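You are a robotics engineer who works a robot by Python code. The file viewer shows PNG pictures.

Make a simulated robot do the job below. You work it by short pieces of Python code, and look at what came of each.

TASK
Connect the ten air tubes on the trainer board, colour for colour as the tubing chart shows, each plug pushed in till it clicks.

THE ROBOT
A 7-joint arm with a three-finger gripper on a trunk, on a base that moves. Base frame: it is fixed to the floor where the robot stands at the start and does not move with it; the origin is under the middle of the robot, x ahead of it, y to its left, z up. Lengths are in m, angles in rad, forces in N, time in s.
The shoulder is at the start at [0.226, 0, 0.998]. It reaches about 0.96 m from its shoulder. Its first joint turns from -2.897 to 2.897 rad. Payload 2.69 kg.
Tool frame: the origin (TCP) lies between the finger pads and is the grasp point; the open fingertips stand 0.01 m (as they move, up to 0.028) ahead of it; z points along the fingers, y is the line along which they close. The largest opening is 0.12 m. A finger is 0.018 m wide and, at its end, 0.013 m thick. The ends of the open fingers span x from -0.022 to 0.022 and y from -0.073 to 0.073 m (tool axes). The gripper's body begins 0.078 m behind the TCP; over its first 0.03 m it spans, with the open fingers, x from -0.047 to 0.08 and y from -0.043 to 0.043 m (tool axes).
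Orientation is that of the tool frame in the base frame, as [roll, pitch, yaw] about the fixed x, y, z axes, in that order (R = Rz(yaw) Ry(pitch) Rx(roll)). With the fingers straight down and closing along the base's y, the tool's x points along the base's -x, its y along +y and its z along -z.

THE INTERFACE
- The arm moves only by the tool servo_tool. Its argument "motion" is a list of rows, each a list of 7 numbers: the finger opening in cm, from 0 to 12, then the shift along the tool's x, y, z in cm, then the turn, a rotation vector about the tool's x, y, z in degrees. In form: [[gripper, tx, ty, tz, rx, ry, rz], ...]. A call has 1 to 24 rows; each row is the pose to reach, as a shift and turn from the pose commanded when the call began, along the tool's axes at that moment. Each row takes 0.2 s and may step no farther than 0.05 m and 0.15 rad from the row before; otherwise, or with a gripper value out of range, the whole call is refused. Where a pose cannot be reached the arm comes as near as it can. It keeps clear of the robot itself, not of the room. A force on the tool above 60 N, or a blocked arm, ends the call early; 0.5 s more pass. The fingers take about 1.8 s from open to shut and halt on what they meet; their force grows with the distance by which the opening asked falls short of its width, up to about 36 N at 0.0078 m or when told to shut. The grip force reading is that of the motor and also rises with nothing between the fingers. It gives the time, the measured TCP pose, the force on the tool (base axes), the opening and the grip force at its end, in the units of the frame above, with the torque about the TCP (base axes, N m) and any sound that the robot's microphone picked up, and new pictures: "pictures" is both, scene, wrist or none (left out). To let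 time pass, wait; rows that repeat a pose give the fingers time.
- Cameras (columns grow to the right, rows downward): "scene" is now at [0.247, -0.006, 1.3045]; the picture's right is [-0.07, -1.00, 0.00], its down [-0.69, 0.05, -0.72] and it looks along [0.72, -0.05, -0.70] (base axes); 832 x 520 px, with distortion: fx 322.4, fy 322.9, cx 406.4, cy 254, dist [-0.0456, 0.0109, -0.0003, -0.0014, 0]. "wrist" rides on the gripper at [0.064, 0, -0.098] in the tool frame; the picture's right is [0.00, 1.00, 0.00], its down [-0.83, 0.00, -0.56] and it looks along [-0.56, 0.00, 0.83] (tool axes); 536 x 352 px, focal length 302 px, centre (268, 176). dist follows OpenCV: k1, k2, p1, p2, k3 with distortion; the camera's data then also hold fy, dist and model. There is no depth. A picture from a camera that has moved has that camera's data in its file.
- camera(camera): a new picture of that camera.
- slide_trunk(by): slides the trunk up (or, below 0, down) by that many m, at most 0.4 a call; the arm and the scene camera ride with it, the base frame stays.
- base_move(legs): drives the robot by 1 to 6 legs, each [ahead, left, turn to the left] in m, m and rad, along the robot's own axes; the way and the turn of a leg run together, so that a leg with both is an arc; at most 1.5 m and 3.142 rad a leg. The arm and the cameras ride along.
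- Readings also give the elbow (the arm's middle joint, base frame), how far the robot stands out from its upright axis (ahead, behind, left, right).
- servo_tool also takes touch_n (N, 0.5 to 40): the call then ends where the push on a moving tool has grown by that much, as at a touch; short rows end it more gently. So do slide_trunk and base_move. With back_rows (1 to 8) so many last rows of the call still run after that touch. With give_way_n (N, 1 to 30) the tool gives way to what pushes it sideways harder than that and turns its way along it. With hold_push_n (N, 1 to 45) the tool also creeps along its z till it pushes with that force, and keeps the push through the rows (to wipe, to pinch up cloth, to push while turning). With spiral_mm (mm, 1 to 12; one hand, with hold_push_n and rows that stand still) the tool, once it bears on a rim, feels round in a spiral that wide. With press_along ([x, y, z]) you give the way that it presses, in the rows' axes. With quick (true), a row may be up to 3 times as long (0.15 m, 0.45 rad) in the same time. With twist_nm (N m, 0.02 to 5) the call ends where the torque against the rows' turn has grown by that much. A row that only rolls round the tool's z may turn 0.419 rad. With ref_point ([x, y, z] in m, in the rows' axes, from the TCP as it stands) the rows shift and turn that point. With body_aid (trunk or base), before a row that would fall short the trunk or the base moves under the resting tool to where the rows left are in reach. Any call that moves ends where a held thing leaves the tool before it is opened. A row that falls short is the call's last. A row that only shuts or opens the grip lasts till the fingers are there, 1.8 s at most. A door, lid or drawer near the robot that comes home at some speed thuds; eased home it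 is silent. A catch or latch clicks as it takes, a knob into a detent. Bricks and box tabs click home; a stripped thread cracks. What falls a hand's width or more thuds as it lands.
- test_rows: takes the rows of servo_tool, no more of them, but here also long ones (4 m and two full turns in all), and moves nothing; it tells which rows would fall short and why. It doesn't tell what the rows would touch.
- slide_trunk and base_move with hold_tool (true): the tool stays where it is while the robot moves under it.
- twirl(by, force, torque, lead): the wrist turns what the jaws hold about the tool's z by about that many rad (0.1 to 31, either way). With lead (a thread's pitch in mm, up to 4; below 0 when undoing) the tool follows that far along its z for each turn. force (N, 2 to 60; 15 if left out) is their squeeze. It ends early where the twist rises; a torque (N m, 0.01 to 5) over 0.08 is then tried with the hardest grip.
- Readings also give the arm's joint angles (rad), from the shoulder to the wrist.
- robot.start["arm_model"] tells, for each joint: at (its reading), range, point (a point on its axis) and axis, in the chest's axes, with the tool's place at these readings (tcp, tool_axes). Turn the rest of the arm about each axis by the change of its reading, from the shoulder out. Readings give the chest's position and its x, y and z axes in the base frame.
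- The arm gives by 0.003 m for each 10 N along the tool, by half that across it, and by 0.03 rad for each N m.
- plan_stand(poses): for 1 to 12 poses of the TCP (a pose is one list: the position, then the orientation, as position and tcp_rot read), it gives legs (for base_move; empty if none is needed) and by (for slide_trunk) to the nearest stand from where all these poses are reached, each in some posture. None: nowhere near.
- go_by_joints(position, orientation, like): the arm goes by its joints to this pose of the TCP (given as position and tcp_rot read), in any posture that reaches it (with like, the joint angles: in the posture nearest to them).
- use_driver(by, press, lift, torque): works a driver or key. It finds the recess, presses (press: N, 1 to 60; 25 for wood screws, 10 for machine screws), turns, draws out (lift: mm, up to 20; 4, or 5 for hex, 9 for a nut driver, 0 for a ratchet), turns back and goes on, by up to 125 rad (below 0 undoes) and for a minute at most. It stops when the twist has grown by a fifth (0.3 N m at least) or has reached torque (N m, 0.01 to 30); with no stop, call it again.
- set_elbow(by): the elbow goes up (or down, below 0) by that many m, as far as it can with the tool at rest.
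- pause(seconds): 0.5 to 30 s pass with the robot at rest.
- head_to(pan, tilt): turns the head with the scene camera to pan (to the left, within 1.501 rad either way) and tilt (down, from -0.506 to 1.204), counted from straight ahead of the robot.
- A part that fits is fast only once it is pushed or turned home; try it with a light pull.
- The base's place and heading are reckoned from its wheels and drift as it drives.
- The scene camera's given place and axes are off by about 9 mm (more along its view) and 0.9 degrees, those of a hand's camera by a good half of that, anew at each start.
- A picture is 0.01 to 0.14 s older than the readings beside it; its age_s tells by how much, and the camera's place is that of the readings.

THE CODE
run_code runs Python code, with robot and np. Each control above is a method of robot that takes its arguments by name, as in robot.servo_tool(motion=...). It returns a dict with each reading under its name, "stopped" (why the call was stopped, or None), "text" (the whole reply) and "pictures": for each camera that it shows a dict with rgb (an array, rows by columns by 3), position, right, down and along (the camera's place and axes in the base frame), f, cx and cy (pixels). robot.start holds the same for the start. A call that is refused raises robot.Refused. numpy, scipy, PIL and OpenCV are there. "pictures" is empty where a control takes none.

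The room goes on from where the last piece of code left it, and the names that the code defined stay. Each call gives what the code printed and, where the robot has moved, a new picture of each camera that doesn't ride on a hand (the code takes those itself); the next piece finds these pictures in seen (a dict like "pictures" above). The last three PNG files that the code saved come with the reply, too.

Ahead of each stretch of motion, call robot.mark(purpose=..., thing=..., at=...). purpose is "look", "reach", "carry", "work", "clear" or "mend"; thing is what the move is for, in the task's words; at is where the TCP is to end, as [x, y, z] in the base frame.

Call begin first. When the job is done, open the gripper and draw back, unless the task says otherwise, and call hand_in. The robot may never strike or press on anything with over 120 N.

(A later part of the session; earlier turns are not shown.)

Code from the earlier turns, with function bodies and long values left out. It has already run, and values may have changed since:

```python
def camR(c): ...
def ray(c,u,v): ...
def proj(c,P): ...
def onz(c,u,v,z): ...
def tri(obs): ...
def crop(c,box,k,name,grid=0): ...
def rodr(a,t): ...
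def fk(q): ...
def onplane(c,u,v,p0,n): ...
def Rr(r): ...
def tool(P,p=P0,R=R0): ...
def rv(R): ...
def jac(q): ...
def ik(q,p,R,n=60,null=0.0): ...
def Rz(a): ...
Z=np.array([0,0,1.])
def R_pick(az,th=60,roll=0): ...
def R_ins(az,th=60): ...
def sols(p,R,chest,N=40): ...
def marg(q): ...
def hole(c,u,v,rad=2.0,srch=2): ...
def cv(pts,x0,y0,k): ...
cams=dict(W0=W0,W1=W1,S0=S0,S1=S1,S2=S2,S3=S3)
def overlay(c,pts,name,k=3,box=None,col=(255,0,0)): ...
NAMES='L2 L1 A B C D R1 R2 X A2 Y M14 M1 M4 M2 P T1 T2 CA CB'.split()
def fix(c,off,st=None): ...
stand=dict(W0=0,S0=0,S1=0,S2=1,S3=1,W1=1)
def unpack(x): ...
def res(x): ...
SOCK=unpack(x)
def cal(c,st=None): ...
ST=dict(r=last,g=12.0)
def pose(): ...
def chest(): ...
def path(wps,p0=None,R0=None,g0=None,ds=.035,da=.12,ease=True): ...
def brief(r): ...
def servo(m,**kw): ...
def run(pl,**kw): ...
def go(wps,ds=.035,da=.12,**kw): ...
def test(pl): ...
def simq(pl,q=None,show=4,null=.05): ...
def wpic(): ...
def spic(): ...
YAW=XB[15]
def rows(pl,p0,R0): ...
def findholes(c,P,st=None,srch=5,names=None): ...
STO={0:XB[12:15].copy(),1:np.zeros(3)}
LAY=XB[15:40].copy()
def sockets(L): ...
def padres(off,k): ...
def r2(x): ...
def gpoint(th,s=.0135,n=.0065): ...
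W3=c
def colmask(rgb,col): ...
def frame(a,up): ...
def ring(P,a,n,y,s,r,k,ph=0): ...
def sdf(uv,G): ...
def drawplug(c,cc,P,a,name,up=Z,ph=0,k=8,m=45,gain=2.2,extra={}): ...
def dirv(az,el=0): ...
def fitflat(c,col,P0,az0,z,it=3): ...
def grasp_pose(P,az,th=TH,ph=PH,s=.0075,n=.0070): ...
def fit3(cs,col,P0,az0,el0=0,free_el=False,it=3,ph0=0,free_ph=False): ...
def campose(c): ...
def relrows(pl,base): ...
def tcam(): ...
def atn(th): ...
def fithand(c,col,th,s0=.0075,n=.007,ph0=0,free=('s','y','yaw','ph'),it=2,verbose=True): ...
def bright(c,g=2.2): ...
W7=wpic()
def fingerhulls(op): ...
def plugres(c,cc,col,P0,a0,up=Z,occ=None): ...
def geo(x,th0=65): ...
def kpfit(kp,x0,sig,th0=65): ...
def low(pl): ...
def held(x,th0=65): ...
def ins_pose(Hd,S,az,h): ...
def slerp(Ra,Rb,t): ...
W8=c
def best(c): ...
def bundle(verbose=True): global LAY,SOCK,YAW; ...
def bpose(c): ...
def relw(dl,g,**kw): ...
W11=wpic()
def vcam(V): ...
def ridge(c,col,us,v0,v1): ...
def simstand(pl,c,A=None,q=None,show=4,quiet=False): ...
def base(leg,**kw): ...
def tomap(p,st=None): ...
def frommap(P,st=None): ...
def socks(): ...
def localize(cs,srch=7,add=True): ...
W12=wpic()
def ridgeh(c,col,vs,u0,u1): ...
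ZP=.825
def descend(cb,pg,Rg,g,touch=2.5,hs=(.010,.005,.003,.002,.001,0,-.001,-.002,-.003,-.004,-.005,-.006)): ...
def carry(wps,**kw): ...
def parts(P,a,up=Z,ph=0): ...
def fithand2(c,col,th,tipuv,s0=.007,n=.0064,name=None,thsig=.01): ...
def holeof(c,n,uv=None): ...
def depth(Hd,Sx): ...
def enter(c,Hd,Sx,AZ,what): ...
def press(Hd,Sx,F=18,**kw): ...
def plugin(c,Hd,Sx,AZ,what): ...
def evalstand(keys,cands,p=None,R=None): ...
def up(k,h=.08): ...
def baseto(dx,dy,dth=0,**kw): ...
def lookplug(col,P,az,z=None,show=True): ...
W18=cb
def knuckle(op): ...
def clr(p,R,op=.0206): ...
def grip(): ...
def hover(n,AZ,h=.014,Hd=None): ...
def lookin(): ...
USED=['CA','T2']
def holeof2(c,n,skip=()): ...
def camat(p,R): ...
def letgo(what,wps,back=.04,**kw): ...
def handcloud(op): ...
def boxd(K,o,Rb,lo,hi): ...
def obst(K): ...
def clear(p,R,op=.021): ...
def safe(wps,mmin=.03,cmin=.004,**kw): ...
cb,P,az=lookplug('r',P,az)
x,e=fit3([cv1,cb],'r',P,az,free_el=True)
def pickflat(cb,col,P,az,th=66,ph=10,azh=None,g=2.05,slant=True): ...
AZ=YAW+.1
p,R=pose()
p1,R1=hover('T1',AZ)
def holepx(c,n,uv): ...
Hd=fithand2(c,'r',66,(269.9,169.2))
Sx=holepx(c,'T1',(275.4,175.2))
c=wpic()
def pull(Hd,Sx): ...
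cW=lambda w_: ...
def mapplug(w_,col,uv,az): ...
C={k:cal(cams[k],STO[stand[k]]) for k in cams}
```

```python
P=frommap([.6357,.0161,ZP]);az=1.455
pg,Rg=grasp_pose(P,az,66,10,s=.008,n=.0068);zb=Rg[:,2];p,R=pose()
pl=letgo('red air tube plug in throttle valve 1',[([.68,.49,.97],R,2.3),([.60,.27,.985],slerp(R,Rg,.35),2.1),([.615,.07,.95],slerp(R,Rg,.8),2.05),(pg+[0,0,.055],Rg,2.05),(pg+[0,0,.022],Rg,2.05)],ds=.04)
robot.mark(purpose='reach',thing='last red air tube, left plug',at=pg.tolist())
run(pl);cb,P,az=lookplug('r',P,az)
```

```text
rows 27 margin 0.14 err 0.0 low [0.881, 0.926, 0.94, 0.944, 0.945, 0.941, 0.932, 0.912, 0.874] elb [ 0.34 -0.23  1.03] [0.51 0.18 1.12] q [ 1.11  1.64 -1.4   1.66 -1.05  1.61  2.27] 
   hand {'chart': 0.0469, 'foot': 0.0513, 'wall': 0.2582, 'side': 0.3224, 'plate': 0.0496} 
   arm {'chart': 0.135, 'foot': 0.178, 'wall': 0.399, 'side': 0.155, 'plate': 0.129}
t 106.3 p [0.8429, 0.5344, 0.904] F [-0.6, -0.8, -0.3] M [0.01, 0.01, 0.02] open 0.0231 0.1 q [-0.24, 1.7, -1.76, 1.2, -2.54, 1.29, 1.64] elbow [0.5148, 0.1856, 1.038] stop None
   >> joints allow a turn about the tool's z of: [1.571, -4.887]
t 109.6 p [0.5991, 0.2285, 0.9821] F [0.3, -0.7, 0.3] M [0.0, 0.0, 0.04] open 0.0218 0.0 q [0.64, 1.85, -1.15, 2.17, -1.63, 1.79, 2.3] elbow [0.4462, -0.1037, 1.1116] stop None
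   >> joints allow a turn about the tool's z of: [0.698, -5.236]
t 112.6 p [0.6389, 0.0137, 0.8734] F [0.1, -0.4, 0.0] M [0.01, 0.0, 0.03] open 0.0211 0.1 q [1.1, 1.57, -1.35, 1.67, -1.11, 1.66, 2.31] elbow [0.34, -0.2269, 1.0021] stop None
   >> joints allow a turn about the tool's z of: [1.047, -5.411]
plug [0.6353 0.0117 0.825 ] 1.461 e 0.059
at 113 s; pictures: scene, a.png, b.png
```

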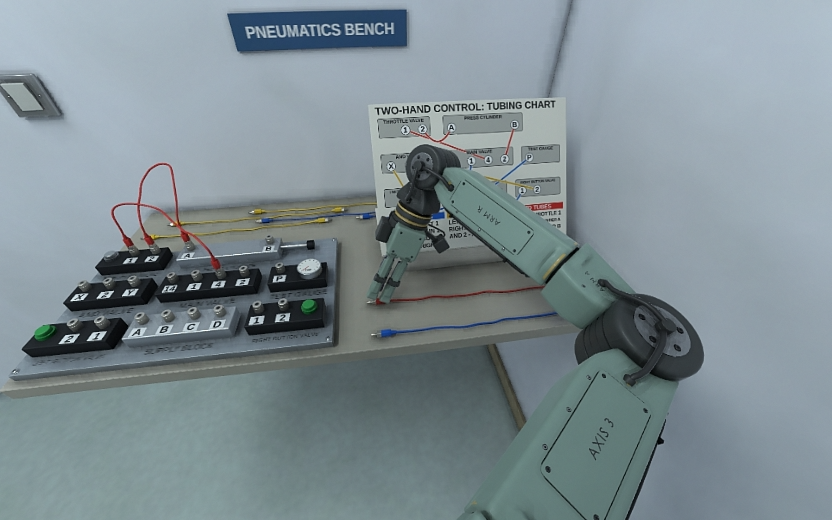

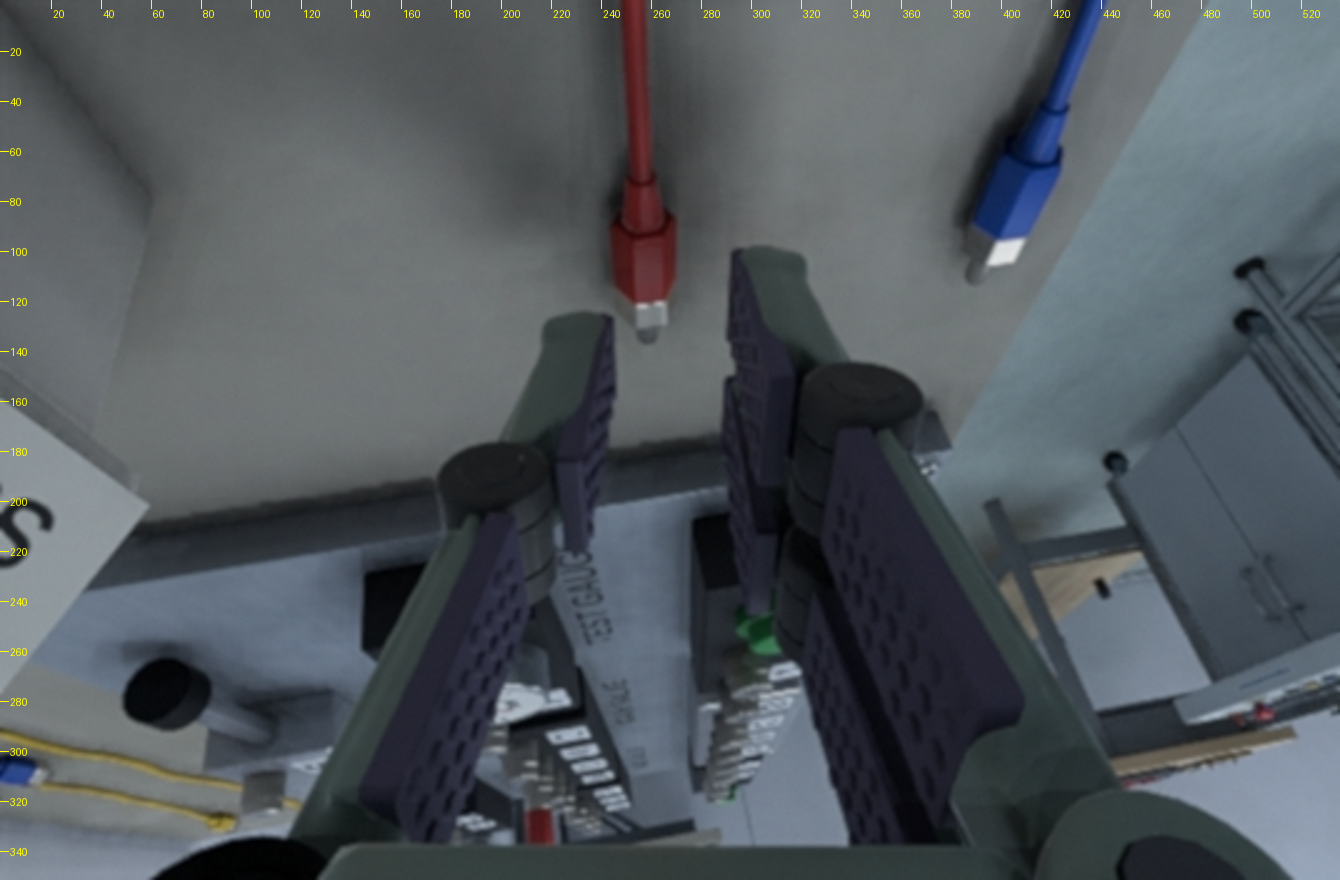

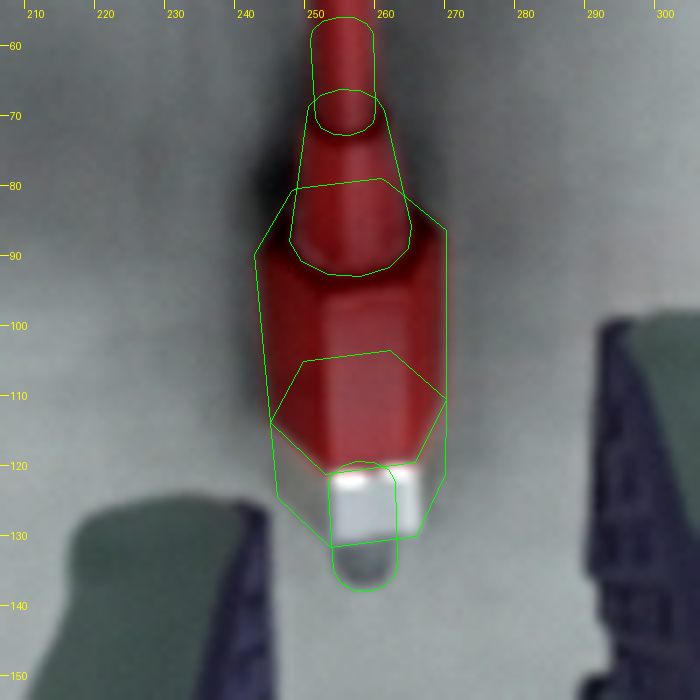

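```python
pickflat(cb,'r',P,az,slant=False)
Hn=held(dict(s=.0082,n=.0064,y=-.0002,yaw=.075,ph=-.25,th=np.radians(66)),66)
def hover(n,AZ,h=.014,Hd=None):
    p,R=ins_pose(Hd or Hn,socks()[n],AZ,h);return p+R[:,1]*.0015,R
AZ=YAW+.25;p,R=pose();p1,R1=hover('M2',AZ)
robot.mark(purpose='carry',thing='red air tube plug to main valve 2',at=p1.tolist())
run(safe([(p+[0,.01,.045],R,0),([.655,.13,.985],slerp(R,R1,.45),0),(p1+[-.015,-.02,.085],slerp(R,R1,.92),0),(p1+[0,-.002,.02],R1,0),(p1,R1,0)]))
c=lookin()
```

```text
t 115.0 p [0.64, 0.0115, 0.8525] F [-0.6, -0.2, 0.4] M [0.05, -0.01, 0.01] open 0.0211 0.0 q [1.1, 1.54, -1.38, 1.67, -1.14, 1.64, 2.28] elbow [0.3384, -0.2232, 0.9906] stop stopped in row 9: the force on the tool changed by as much as was asked; the commanded pose now lies on the row's line, as far along as the tool got
   >> joints allow a turn about the tool's z of: [1.047, -5.236]
   >> stopped in row 9: the force on the tool changed by as much as was asked; the commanded pose now lies on the row's line, as far along as the tool got
touch dz 0.0002
{'s': 9.696, 'y': -0.091, 'yaw': -0.48, 'ph': -12.619, 'n': 6.6, 'th': 66.005, 'e': 0.07}
t 115.8 p [0.641, 0.0121, 0.8532] F [-0.7, 0.5, 2.6] M [0.01, 0.01, 0.0] open 0.0126 30.1 q [1.1, 1.54, -1.38, 1.67, -1.14, 1.65, 2.28] elbow [0.3384, -0.2232, 0.9906] stop None
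   >> mean force: [-0.05, 0.12, 1.07]
   >> joints allow a turn about the tool's z of: [1.047, -5.236]
rows 24 margin 0.23 err 0.0 low [0.835, 0.896, 0.927, 0.945, 0.955, 0.965, 0.974, 0.933] elb [ 0.34 -0.23  1.01] [ 0.45 -0.12  1.14] q [ 0.67  1.75 -1.58  2.28 -2.61  1.31  1.67] 
   hand {'chart': 0.0492, 'foot': 0.0543, 'wall': 0.3353, 'side': 0.3253, 'plate': 0.064} 
   arm {'chart': 0.132, 'foot': 0.173, 'wall': 0.398, 'side': 0.156, 'plate': 0.15}
t 121.0 p [0.7122, 0.2758, 0.9258] F [0.8, -0.8, 0.7] M [0.02, -0.01, 0.01] open 0.0126 36.1 q [0.67, 1.82, -1.61, 2.28, -2.6, 1.28, 1.74] elbow [0.4476, -0.1196, 1.0845] stop None
   >> joints allow a turn about the tool's z of: [1.92, -5.061]
at 121 s; pictures: scene, c.png, a.png, b.png
```

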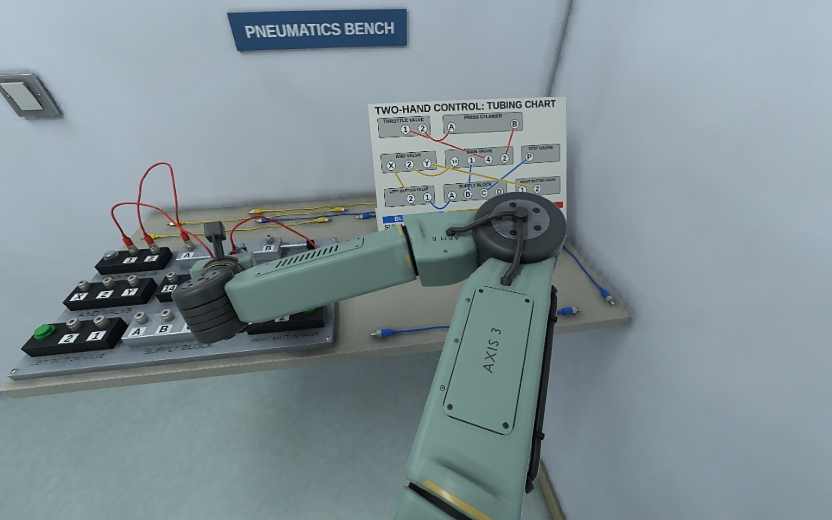

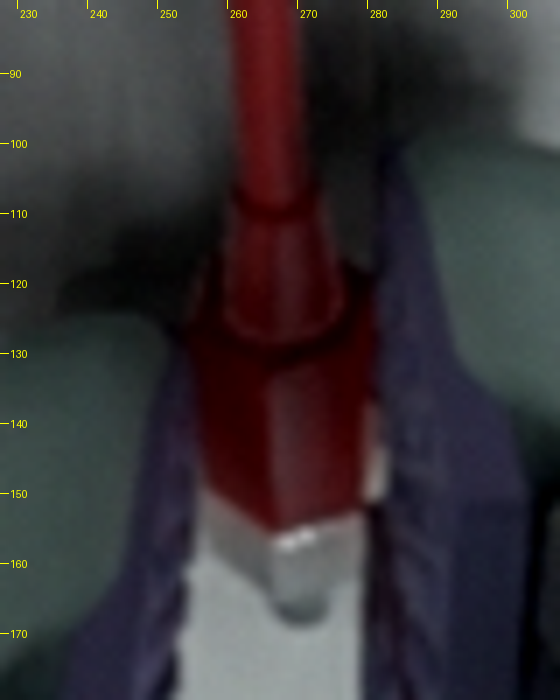

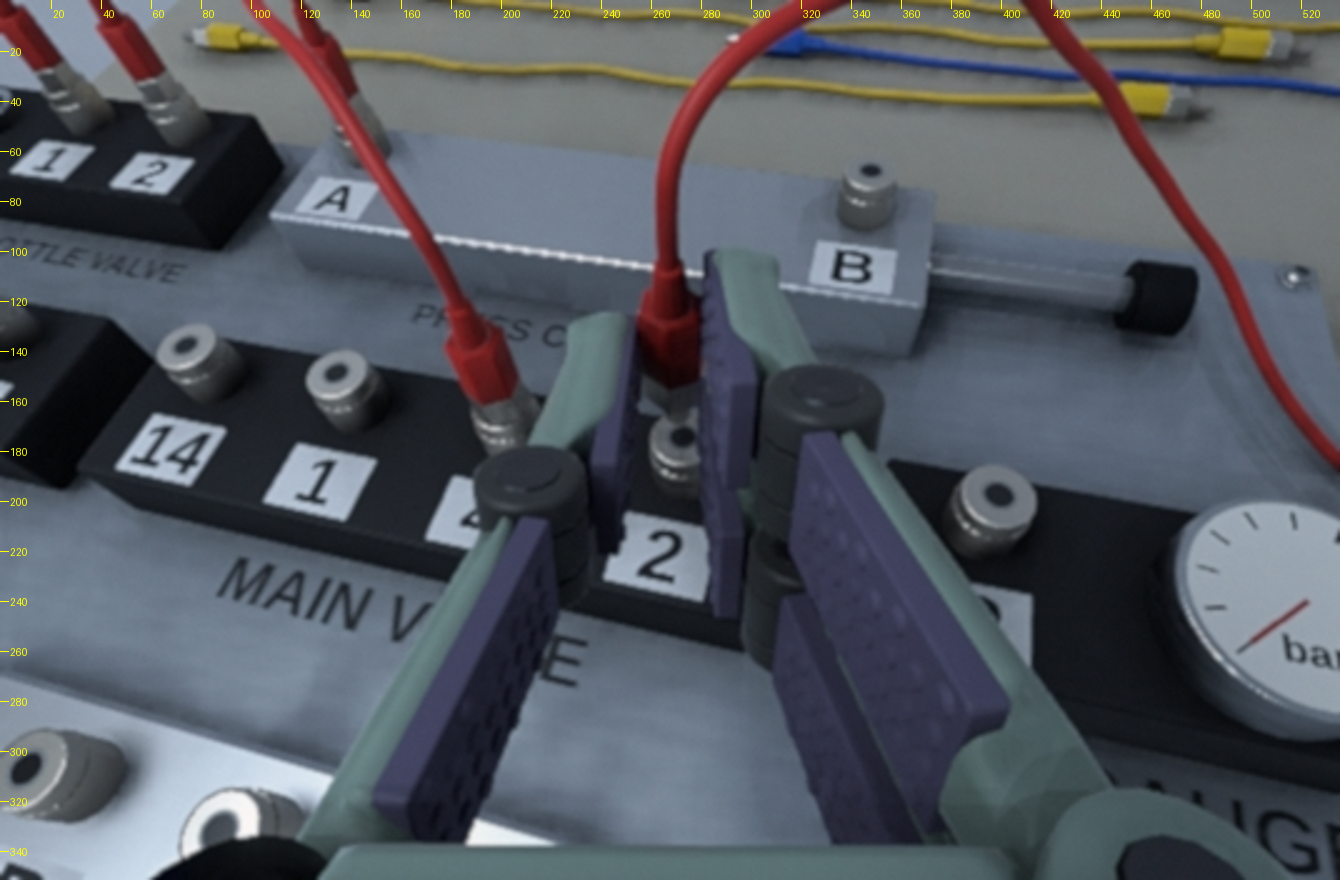

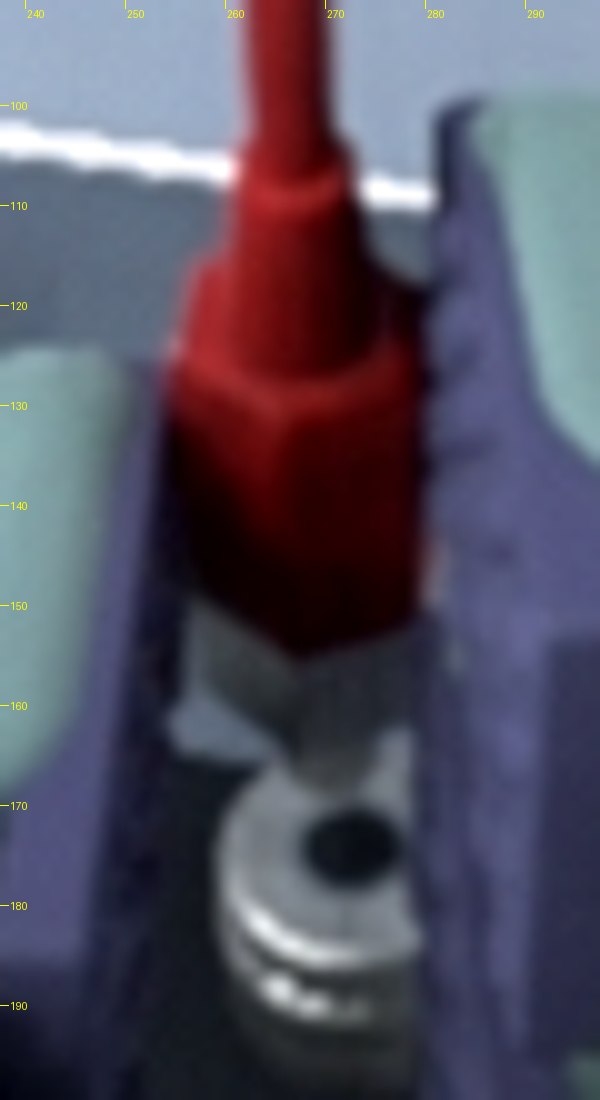

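```python
Hd=fithand2(c,'r',66,(270.6,169.0));Sx=holeof2(c,'M2')
ok=plugin(c,Hd,Sx,AZ,'red air tube plug into main valve 2')
def seated(Hd,Sx):
    c=wpic();crop(bright(c,1.5),(228,100,308,190),6,'c.png',10);d=depth(Hd,Sx)[2];F=ST['r']['mean force'][2] if 'mean force' in ST['r'] else ST['r']['ft_force'][2]
    print('seat',round(d,4),'pull',F);return d<-.009 and F<-1
if ok and seated(Hd,Sx):
    USED.append('M2');p,R=pose();pg,Rg=grasp_pose(np.array([.72,.04,ZP]),-1.8,66,10)
    pv,Rv=np.array([.69,.09,.965]),slerp(R,Rg,.88)
    pl=letgo('red air tube plug in main valve 2',[([.66,.19,.985],slerp(R,Rg,.42),2.3),(pv,Rv,2.05)])
    robot.mark(purpose='reach',thing='red air tube, loose plug',at=pg.tolist())
    run(pl);c=wpic();crop(c,(0,0,536,352),2.5,'a.png',20)
```

```text
{'s': 8.69, 'y': 0.03, 'yaw': 3.13, 'ph': -19.11, 'n': 6.4, 'th': 65.62} tipres [ 0. -0.]
from ['M14', 'M1', 'M2', 'P', 'CB'] max res 0.3 hole px [272.9 174.2] d [-0.0003 -0.0009  0.0006]
t 124.0 p [0.7136, 0.2764, 0.9085] F [-0.8, 0.0, -0.9] M [0.01, -0.02, 0.04] open 0.0121 36.0 q [0.65, 1.8, -1.66, 2.28, -2.64, 1.29, 1.74] elbow [0.4541, -0.1145, 1.0776] stop stopped in row 13: the force on the tool changed by as much as was asked; the commanded pose now lies on the row's line, as far along as the tool got
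   >> joints allow a turn about the tool's z of: [1.92, -5.061]
   >> stopped in row 13: the force on the tool changed by as much as was asked; the commanded pose now lies on the row's line, as far along as the tool got
tip [-0.0002 -0.0004 -0.0067]
t 125.2 p [0.7148, 0.2771, 0.9026] F [-0.1, -1.0, 14.0] M [0.08, -0.37, 0.0] open 0.0121 35.7 q [0.65, 1.78, -1.67, 2.28, -2.67, 1.3, 1.74] elbow [0.458, -0.1115, 1.0704] stop None
   >> mean force: [-0.78, -0.25, 9.05]
   >> joints allow a turn about the tool's z of: [1.745, -5.061]
   >> heard: snap
tip [ 0.0014  0.0005 -0.0122]
t 126.1 p [0.7137, 0.276, 0.903] F [0.1, 0.0, -2.6] M [0.01, 0.0, -0.01] open 0.0121 36.2 q [0.65, 1.79, -1.66, 2.27, -2.64, 1.29, 1.73] elbow [0.456, -0.1132, 1.0744] stop None
   >> mean force: [0.01, 0.09, -1.77]
   >> joints allow a turn about the tool's z of: [1.92, -5.061]
tip [-0.0005 -0.0007 -0.0125]
seat -0.0125 pull -1.77
rows 17 margin 0.17 err 0.0 low [0.879, 0.916, 0.941, 0.946, 0.947, 0.932] elb [ 0.39 -0.16  1.07] [ 0.45 -0.12  1.14] q [ 0.72  1.98 -1.43  1.71 -1.45  1.82 -0.25] 
   hand {'chart': 0.0734, 'foot': 0.1085, 'wall': 0.3534, 'side': 0.5275, 'plate': 0.0477} 
   arm {'chart': 0.211, 'foot': 0.255, 'wall': 0.41, 'side': 0.223, 'plate': 0.147}
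t 126.9 p [0.7139, 0.276, 0.9029] F [0.2, -0.6, 0.6] M [0.0, 0.0, -0.02] open 0.0231 0.1 q [0.65, 1.78, -1.66, 2.27, -2.64, 1.29, 1.73] elbow [0.4584, -0.1109, 1.0695] stop None
   >> joints allow a turn about the tool's z of: [1.92, -5.061]
t 130.9 p [0.691, 0.0906, 0.9654] F [0.0, -0.4, -0.8] M [0.01, 0.01, 0.01] open 0.0204 0.0 q [0.71, 1.99, -1.44, 1.7, -1.44, 1.8, -0.26] elbow [0.4266, -0.1099, 1.1475] stop None
   >> joints allow a turn about the tool's z of: [3.142, -2.618]
at 131 s; pictures: scene, c.png, a.png
```

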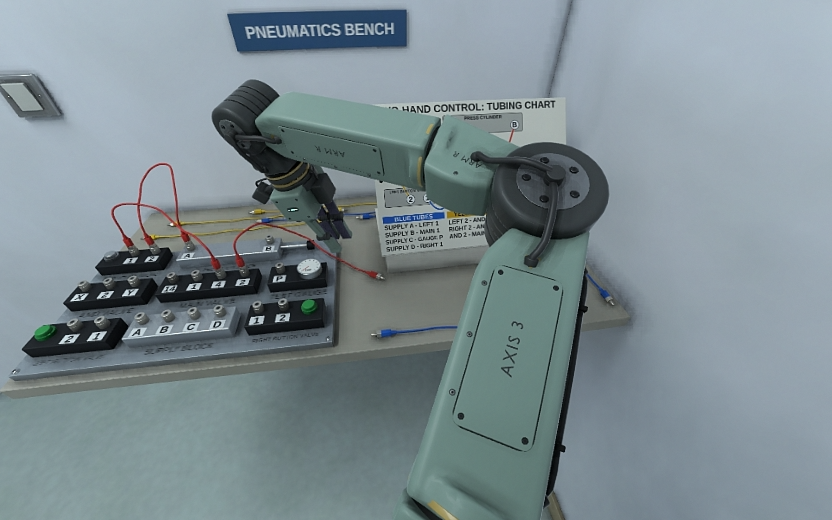

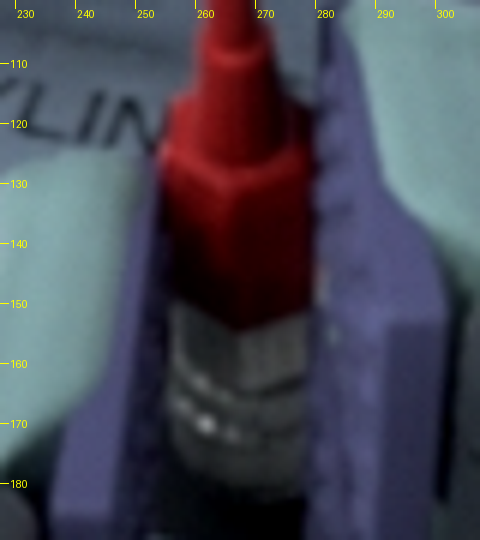

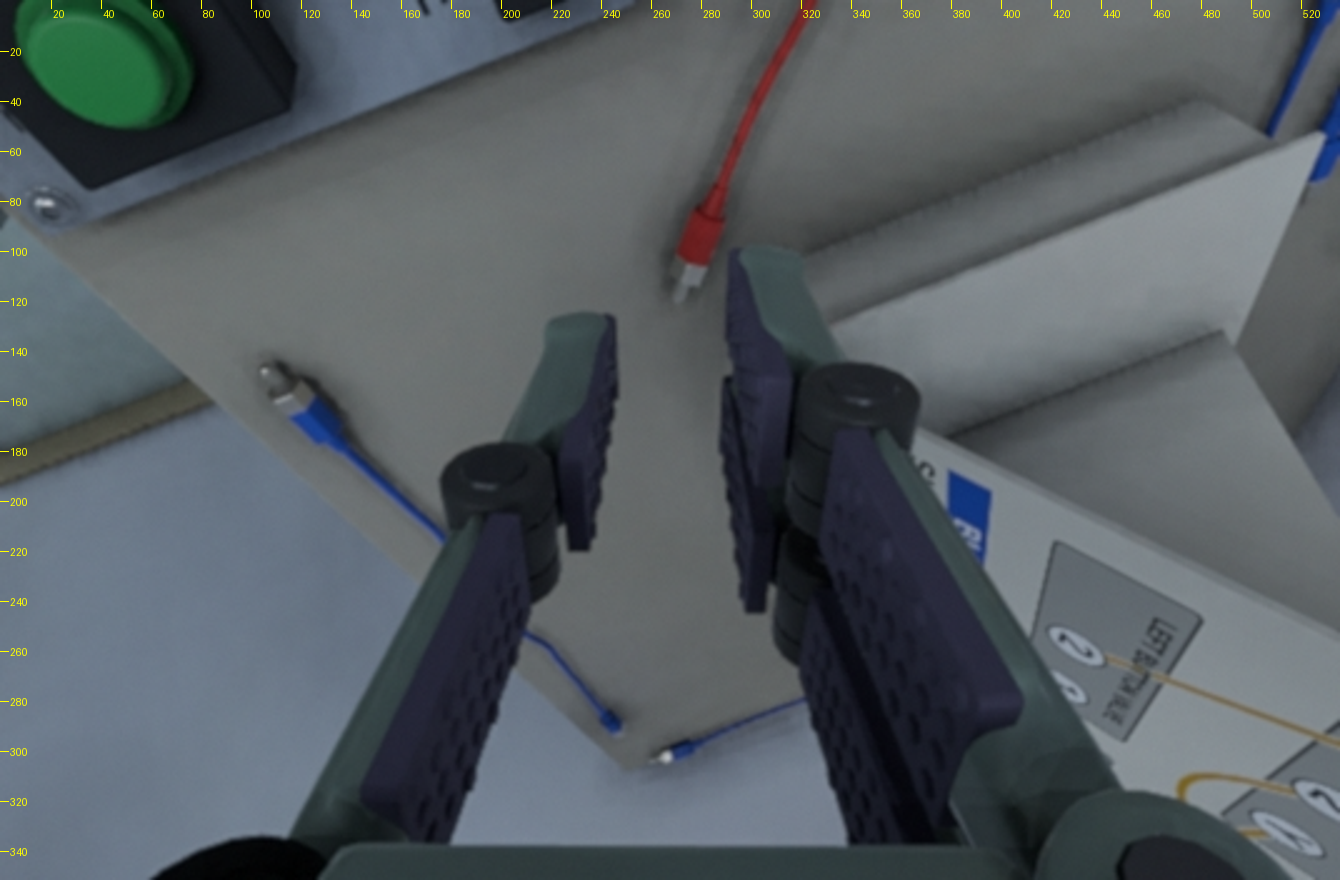

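```python
cv1=best(c);P,az,e=fitflat(cv1,'r',onz(cal(cv1),282.5,84,ZP),-2.2,ZP,it=5);print(P,az,e)
pg,Rg=grasp_pose(P,az,66,10,s=.008,n=.0068);zb=Rg[:,2];print(clear(pg,Rg))
robot.mark(purpose='reach',thing='red air tube, loose plug',at=pg.tolist())
run(safe([(pg-zb*.065+[-.004,.006,0],Rg,2.05),(pg-zb*.024,Rg,2.05)]))
cb,P,az=lookplug('r',P,az)
x,e=fit3([cv1,cb],'r',P,az,free_el=True);print(x,e);print(clear(*grasp_pose(P,az,66,10,s=.008,n=.0068)))
```

```text
[0.7214 0.0275 0.825 ] -2.2736684018005158 0.07164746173546964
{'chart': -0.0001, 'foot': 0.0033, 'wall': 0.2715, 'side': 0.4641, 'plate': 0.048}
rows 7 margin 0.09 err 0.0 low [0.926, 0.885, 0.836] elb [ 0.43 -0.1   1.11] [ 0.47 -0.07  1.15] q [ 0.56  1.91 -1.75  1.41 -1.43  1.86 -0.11] 
   hand {'chart': 0.0028, 'foot': 0.0108, 'wall': 0.2686, 'side': 0.4744, 'plate': 0.0525} 
   arm {'chart': 0.102, 'foot': 0.191, 'wall': 0.323, 'side': 0.285, 'plate': 0.2}
Traceback (most recent call last):
  File "code66", line 5, in <module>
    run(safe([(pg-zb*.065+[-.004,.006,0],Rg,2.05),(pg-zb*.024,Rg,2.05)]))
        ~~~~^^^^^^^^^^^^^^^^^^^^^^^^^^^^^^^^^^^^^^^^^^^^^^^^^^^^^^^^^^^^
  File "code59", line 11, in safe
    if min(cm.values())<cmin or min(am.values())<.005: raise RuntimeError('path too close')
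                                                       ^^^^^^^^^^^^^^^^^^^^^^^^^^^^^^^^^^^^
RuntimeError: path too close
at 131 s; pictures: none, as the robot has not moved
```

```python
d=dirv(az);lf=np.cross(Z,d)
for th in (54,58,62,66):
    for ph in (8,14):
        for da in (0,.15):
            for sh in (.002,.012,.018):
                pg,Rg=grasp_pose(P+.005*d-sh*lf,az+da,th,ph,s=.013,n=.0062);c_=clear(pg,Rg);print(th,ph,da,sh,c_['chart'],c_['foot'],end=' | ')
            print()
```

```text
54 8 0 0.002 0.0078 0.0064 | 54 8 0 0.012 0.0132 0.0159 | 54 8 0 0.018 0.0174 0.0218 | 
54 8 0.15 0.002 0.0106 0.0066 | 54 8 0.15 0.012 0.0149 0.014 | 54 8 0.15 0.018 0.0188 0.0195 | 
54 14 0 0.002 0.0098 0.0086 | 54 14 0 0.012 0.0162 0.0183 | 54 14 0 0.018 0.0212 0.0243 | 
54 14 0.15 0.002 0.0112 0.0078 | 54 14 0.15 0.012 0.0164 0.0161 | 54 14 0.15 0.018 0.0204 0.0218 | 
58 8 0 0.002 0.0051 0.0054 | 58 8 0 0.012 0.0113 0.0153 | 58 8 0 0.018 0.0159 0.0213 | 
58 8 0.15 0.002 0.0078 0.0049 | 58 8 0.15 0.012 0.0123 0.0128 | 58 8 0.15 0.018 0.0165 0.0185 | 
58 14 0 0.002 0.007 0.0076 | 58 14 0 0.012 0.0143 0.0175 | 58 14 0 0.018 0.0196 0.0235 | 
58 14 0.15 0.002 0.008 0.006 | 58 14 0.15 0.012 0.0146 0.0147 | 58 14 0.15 0.018 0.0195 0.0205 | 
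62 8 0 0.002 0.0034 0.0049 | 62 8 0 0.012 0.0094 0.0149 | 62 8 0 0.018 0.0141 0.0209 | 
62 8 0.15 0.002 0.006 0.0034 | 62 8 0.15 0.012 0.0106 0.0117 | 62 8 0.15 0.018 0.0149 0.0176 | 
62 14 0 0.002 0.0055 0.0068 | 62 14 0 0.012 0.0132 0.0168 | 62 14 0 0.018 0.0187 0.0228 | 
62 14 0.15 0.002 0.0055 0.0044 | 62 14 0.15 0.012 0.0127 0.0135 | 62 14 0.15 0.018 0.0178 0.0194 | 
66 8 0 0.002 -0.0 0.0047 | 66 8 0 0.012 0.0065 0.0146 | 66 8 0 0.018 0.0117 0.0205 | 
66 8 0.15 0.002 0.003 0.002 | 66 8 0.15 0.012 0.008 0.0108 | 66 8 0.15 0.018 0.0122 0.0168 | 
66 14 0 0.002 0.0036 0.0063 | 66 14 0 0.012 0.0123 0.0162 | 66 14 0 0.018 0.0178 0.0222 | 
66 14 0.15 0.002 0.0049 0.0029 | 66 14 0.15 0.012 0.0117 0.0124 | 66 14 0.15 0.018 0.0167 0.0184 |
at 131 s; pictures: none, as the robot has not moved
```

```python
pA,RA=grasp_pose(P+.005*d-.002*lf,az+.05,56,10,s=.013,n=.0068);zb=RA[:,2]
run(safe([(pA-zb*.07+[-.004,.006,0],RA,2.05),(pA-zb*.026,RA,2.05)]))
cb,P,az=lookplug('r',P,az)
x,e=fit3([cv1,cb],'r',P,az,free_el=True);print(x,e)
```

```text
rows 8 margin 0.0 err 0.0002 low [0.927, 0.895, 0.845] elb [ 0.43 -0.1   1.12] [ 0.49 -0.01  1.15] q [ 0.41  1.93 -1.88  1.28 -1.41  1.95 -0.18] 
   hand {'chart': 0.0079, 'foot': 0.0202, 'wall': 0.2461, 'side': 0.4836, 'plate': 0.0456} 
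   arm {'chart': 0.112, 'foot': 0.192, 'wall': 0.301, 'side': 0.288, 'plate': 0.185}
Traceback (most recent call last):
  File "code68", line 3, in <module>
    run(safe([(pA-zb*.07+[-.004,.006,0],RA,2.05),(pA-zb*.026,RA,2.05)]))
        ~~~~^^^^^^^^^^^^^^^^^^^^^^^^^^^^^^^^^^^^^^^^^^^^^^^^^^^^^^^^^^^
  File "code59", line 10, in safe
    if E>1e-3 or m<mmin: raise RuntimeError('path not in reach')
                         ^^^^^^^^^^^^^^^^^^^^^^^^^^^^^^^^^^^^^^^
RuntimeError: path not in reach
at 131 s; pictures: none, as the robot has not moved
```

```python
pA,RA=grasp_pose(P+.005*d-.002*lf,az+.08,57,12,s=.013,n=.0072);zb=RA[:,2];p,R=pose()
run(safe([(pA-zb*.06+[-.002,.006,0],slerp(R,RA,.6),2.05),(pA-zb*.026,RA,2.05)]))
cb,P,az=lookplug('r',P,az)
x,e=fit3([cv1,cb],'r',P,az,free_el=True);print(x,e)
```

```text
rows 6 margin 0.06 err 0.0 low [0.915, 0.851] elb [ 0.44 -0.1   1.11] [ 0.48 -0.05  1.15] q [ 0.44  1.92 -1.83  1.35 -1.47  1.94 -0.15] 
   hand {'chart': 0.0083, 'foot': 0.0205, 'wall': 0.2632, 'side': 0.4838, 'plate': 0.041} 
   arm {'chart': 0.118, 'foot': 0.192, 'wall': 0.316, 'side': 0.287, 'plate': 0.185}
t 132.5 p [0.7221, 0.0503, 0.8717] F [-0.2, -0.4, 0.7] M [-0.03, 0.01, -0.02] open 0.0204 0.0 q [0.44, 1.92, -1.84, 1.35, -1.46, 1.94, -0.15] elbow [0.4811, -0.0437, 1.1116] stop None
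   >> joints allow a turn about the tool's z of: [3.142, -2.793]
plug [0.7213 0.0273 0.825 ] -2.281 e 0.079
[ 0.7213  0.0275  0.8253 -2.2695 -0.0258  0.0001] 0.0757403950701506
at 133 s; pictures: scene, a.png, b.png
```

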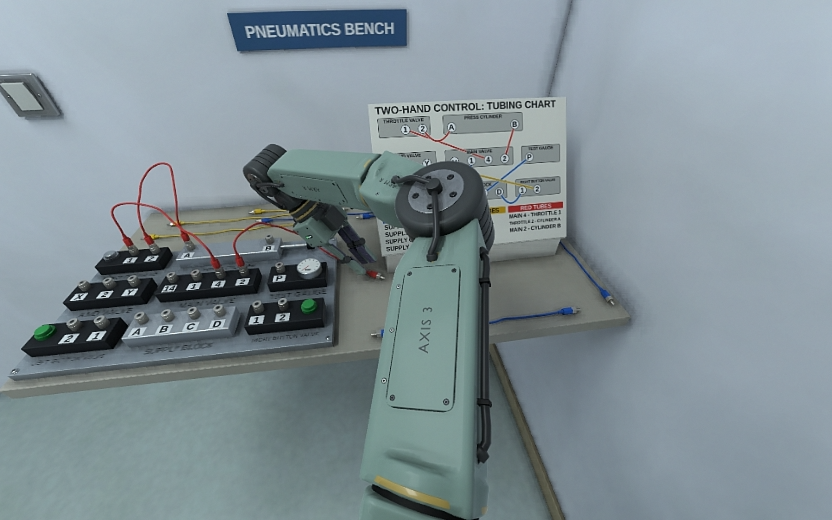

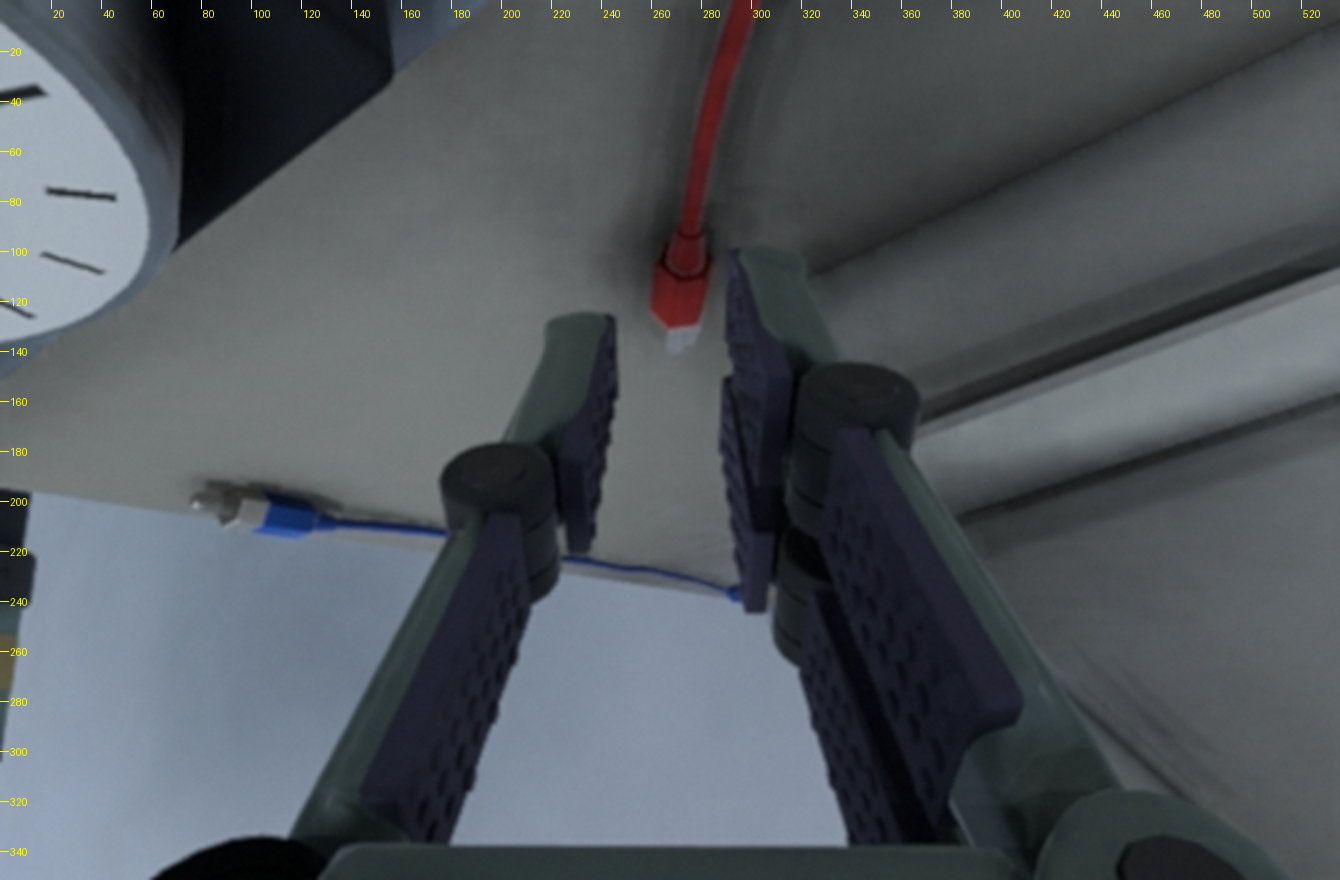

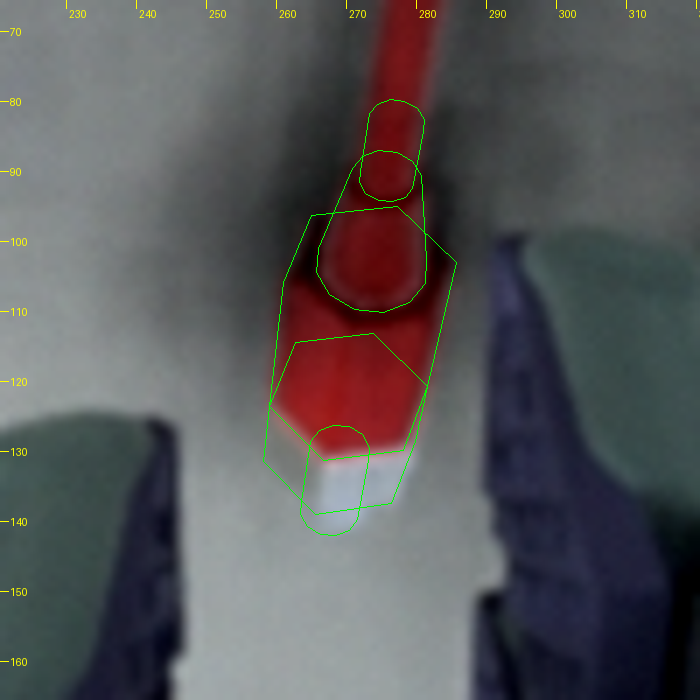

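```python
obst0=obst
def cyld(K,c,r,ztop):
    dr=np.hypot(*(K[:,:2]-c[:2]).T)-r;dz=K[:,2]-ztop;d=np.c_[dr,dz];return (np.linalg.norm(np.maximum(d,0),axis=1)+np.minimum(d.max(1),0)).min()
def obst(K,skip=None):
    o=obst0(K);st=STO[ST['stand']];K=(K-[.7,.35,0])@Rz(st[2]).T+[.7,.35,0]+np.r_[st[:2],0];skip=ST.get('skip',())
    o['gauge']=cyld(K,np.array([.7205,.1544]),.025,.876);o['button']=min(cyld(K,np.array([.6183,.1558]),.015,.874),cyld(K,np.array([.6625,.609]),.015,.874))
    o['blocks']=min(boxd(K,np.zeros(3),Rz(YAW),[u-.04,v0,.8],[u+.012,.69,.862]).min() for u,v0 in zip(LAY[2:5],(.19,.19,.205)))
    o['sock']=min([cyld(K,SOCK[n],.008,.8775) for n in NAMES if n not in skip]);o['plugs']=min([cyld(K,SOCK[n],.007,.92) for n in USED if n not in skip])
    o['table']=boxd(K,np.array([.489,-.448,.79]),Rz(YAW),[0,0,-.005],[.54,1.112,.029]).min()
    return o
def safe(wps,mmin=.03,cmin=.004,skip=(),**kw):
    ST['skip']=skip
    pl=path(wps,**kw);m,E,Qs=simstand(pl,chest()[0],quiet=True);c0,A0=chest();el=np.array([A0@fk(q)[2][3]+c0 for q in Qs])
    cl=[clear(p,R,max(g,1.3)/100) for p,R,g in pl];cm={k:min(c_[k] for c_ in cl) for k in cl[0]}
    arm=[]
    for q in Qs:
        J=fk(q)[2]@A0.T+c0;arm+=[J[1]+(J[3]-J[1])*t for t in(.5,.75,1)]+[J[3]+(J[5]-J[3])*t for t in(.2,.4,.6,.8)]
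    am={k:round(float(v)-.06,3) for k,v in obst(np.array(arm)).items()}
    print('rows',len(pl),'margin',round(m,2),'err',round(E,4),'elb',el.min(0).round(2),el.max(0).round(2),'q',Qs[-1].round(2),'\n   hand',{k:v for k,v in cm.items() if v<.04},'arm',{k:v for k,v in am.items() if v<.08})
    if E>1e-3 or m<mmin: raise RuntimeError('path not in reach')
    if min(cm.values())<cmin or min(am.values())<.005: raise RuntimeError('path too close')
    return pl
d=dirv(az);lf=np.cross(Z,d)
for th,ph,da,sh in [(57,12,.08,.002),(58,10,.05,.002),(60,10,.05,.002),(62,10,.05,.008),(66,10,.03,.013)]:
    print(th,ph,{k:v for k,v in clear(*grasp_pose(P+.005*d-sh*lf,az+da,th,ph,s=.013,n=.007)).items() if v<.03})
```

```text
57 12 {'chart': 0.0072, 'foot': 0.0058, 'gauge': 0.0166, 'blocks': 0.0225, 'table': 0.0012}
58 10 {'chart': 0.0059, 'foot': 0.0052, 'gauge': 0.0202, 'blocks': 0.0246, 'table': 0.0009}
60 10 {'chart': 0.005, 'foot': 0.0047, 'gauge': 0.023, 'blocks': 0.0288, 'table': 0.0009}
62 10 {'chart': 0.0084, 'foot': 0.0102, 'gauge': 0.0248, 'table': 0.0009}
66 10 {'chart': 0.0088, 'foot': 0.0153, 'gauge': 0.0265, 'table': 0.0002}
at 133 s; pictures: none, as the robot has not moved
```

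```python
pA,RA=grasp_pose(P+.005*d-.0018*lf,az+.06,57,12,s=.012,n=.0066);zb=RA[:,2]/-RA[2,2]
pB,RB=grasp_pose(P+.005*d-.012*lf,az+.1,66,10,s=.013,n=.0068)
pl=[(pA+Z*.002-zb*h,RA,2.05) for h in(.012,.006,.002,0)]
for t in (.3,.55,.8,1):
    p_,R_=grasp_pose(P+.005*d-(.0018+.0102*t)*lf,az+.06+.04*t,57+9*t*t,12-2*t,s=.012+.001*t,n=.0068);pl.append((p_+Z*.0015,R_,2.05))
pl+=[(pB+Z*h,RB,2.05) for h in(.0005,-.0005,-.0015,-.0025,-.0035,-.0045)]
print([min(v for k,v in clear(p_,R_).items() if k!='table') for p_,R_,g in pl])
r=servo(rows(pl,*campose(cb)),touch_n=2.5);print(pB)
c=wpic();x,g=fithand(c,'r',66,s0=.008,n=.0066,ph0=-.15)
crop(c,(0,0,536,352),2,'b.png',20);crop(bright(c,1.6),(218,80,318,180),8,'a.png',10)
```

```text
[0.0062, 0.0064, 0.0064, 0.0055, 0.0073, 0.008, 0.0088, 0.0086, 0.0084, 0.0082, 0.0081, 0.008, 0.0079, 0.0079]
t 135.8 p [0.7075, 0.0382, 0.8526] F [-0.1, -0.7, 0.0] M [0.0, -0.02, 0.01] open 0.0204 0.0 q [0.6, 1.91, -1.77, 1.52, -1.45, 1.79, -0.14] elbow [0.4571, -0.092, 1.1117] stop stopped in row 13: the force on the tool changed by as much as was asked; the commanded pose now lies on the row's line, as far along as the tool got
   >> joints allow a turn about the tool's z of: [3.142, -2.793]
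   >> stopped in row 13: the force on the tool changed by as much as was asked; the commanded pose now lies on the row's line, as far along as the tool got
[0.7075 0.0376 0.8523]
{'s': 11.644, 'y': 4.108, 'yaw': -11.007, 'ph': -8.079, 'n': 6.6, 'th': 66.005, 'e': 0.076}
at 136 s; pictures: scene, b.png, a.png
```

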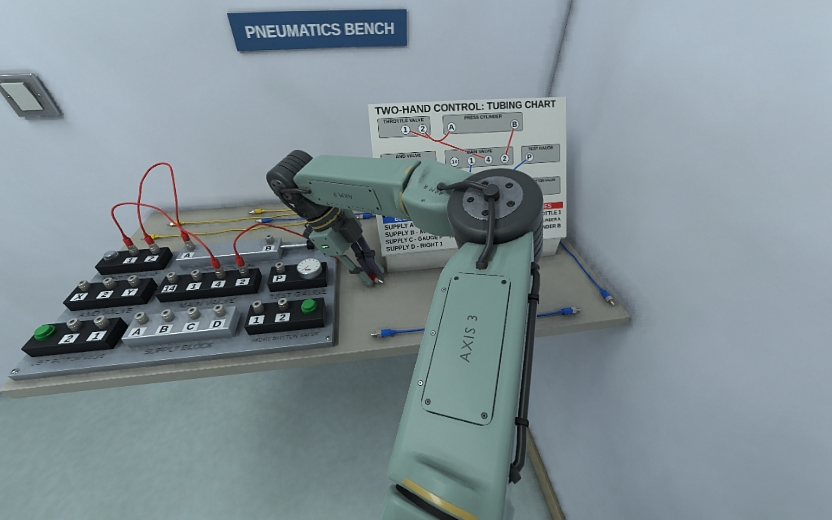

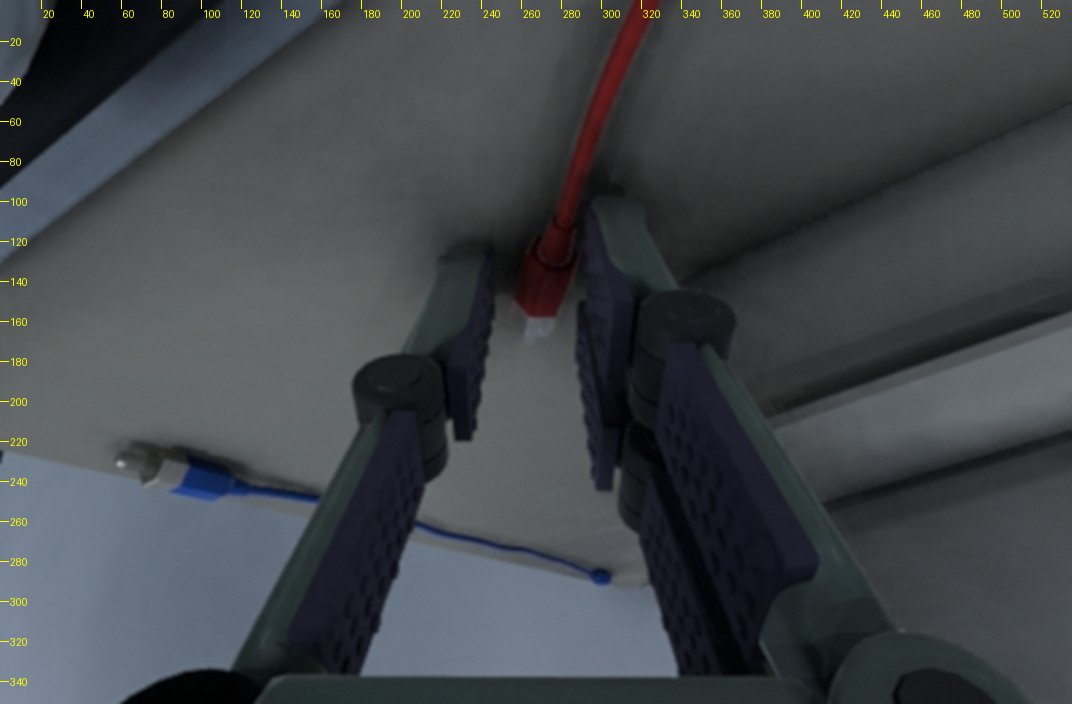

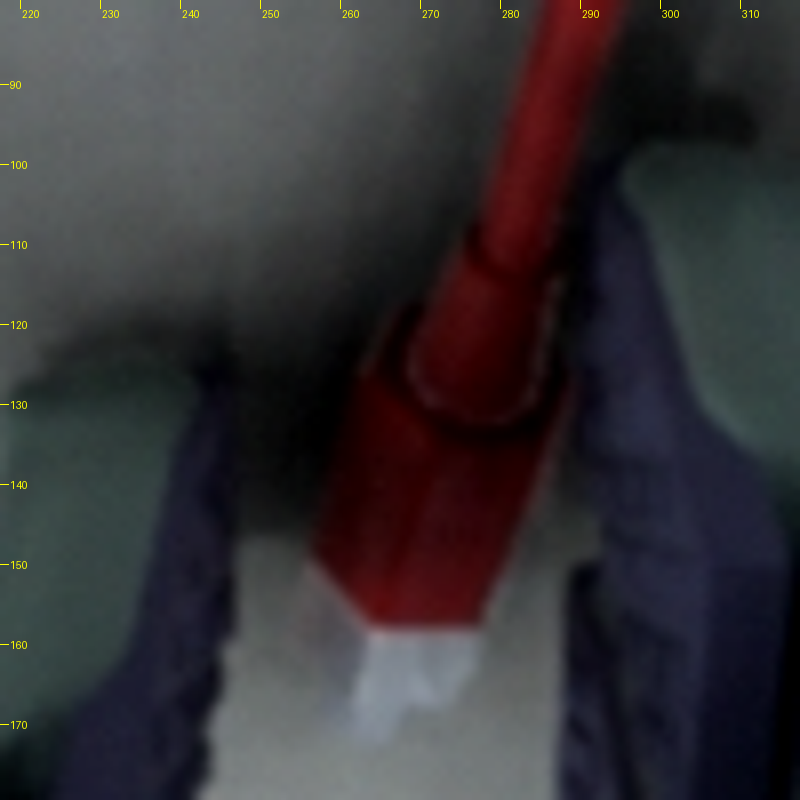

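```python
p,R=pose();a_,n_=atn(66);Pw=p+R@gpoint(66,.0116,.0066)+R[:,1]*.0041
azp=az+.1-np.radians(11)
pg,Rg=grasp_pose(Pw+.005*dirv(azp),az+.04,66,10,s=.0132,n=.0066);pg=pg-R[:,1]*[1,1,0]*.001;print(pg-p,{k:v for k,v in clear(pg,Rg).items() if v<.02})
r=servo(rows([(pg+Z*.0004,Rg,2.05),(pg,Rg,2.05)],p,R))
c=wpic();x,g=fithand(c,'r',66,s0=.008,n=.0066,ph0=-.15)
assert .0055<x['s']<.0105
grip()
AZ=YAW+.5;p,R=pose();p1,R1=hover('CB',AZ)
robot.mark(purpose='carry',thing='red air tube plug to press cylinder B',at=p1.tolist())
run(safe([(p+[-.008,.028,.035],R,0),([.72,.12,.965],slerp(R,R1,.4),0),(p1+[-.02,-.025,.05],slerp(R,R1,.92),0),(p1+[0,0,.015],R1,0),(p1,R1,0)],skip=['CB'],cmin=.003))
c=lookin()
```

```text
[ 0.0002 -0.0039  0.0007] {'chart': 0.0056, 'foot': 0.0125, 'table': 0.0014}
t 136.5 p [0.7071, 0.0332, 0.8517] F [0.3, 0.0, -0.6] M [0.01, -0.02, 0.0] open 0.0204 0.2 q [0.6, 1.91, -1.77, 1.5, -1.43, 1.81, -0.11] elbow [0.4586, -0.0892, 1.1111] stop None
   >> joints allow a turn about the tool's z of: [3.142, -2.793]
{'s': 7.722, 'y': 1.801, 'yaw': -8.242, 'ph': -10.022, 'n': 6.6, 'th': 66.005, 'e': 0.078}
t 137.5 p [0.7075, 0.0353, 0.8536] F [0.0, -1.0, 2.6] M [-0.05, -0.05, 0.0] open 0.0125 36.2 q [0.6, 1.91, -1.77, 1.49, -1.43, 1.81, -0.11] elbow [0.4588, -0.0898, 1.1099] stop None
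   >> mean force: [-0.06, -0.27, 1.05]
   >> joints allow a turn about the tool's z of: [3.142, -2.793]
rows 18 margin 0.15 err 0.0 elb [ 0.4  -0.18  0.95] [ 0.46 -0.08  1.14] q [ 0.8   1.42 -1.4   1.97 -2.42  0.89  0.93] 
   hand {'chart': 0.0205, 'foot': 0.0271, 'gauge': 0.0364, 'blocks': 0.033, 'table': 0.0155} arm {}
t 141.6 p [0.817, 0.2274, 0.9282] F [0.5, 1.3, 0.7] M [0.0, 0.03, 0.01] open 0.0125 35.6 q [0.81, 1.46, -1.42, 1.97, -2.43, 0.86, 0.97] elbow [0.4241, -0.1621, 0.9614] stop None
   >> joints allow a turn about the tool's z of: [3.142, -4.887]
at 142 s; pictures: scene, c.png, a.png, b.png
```

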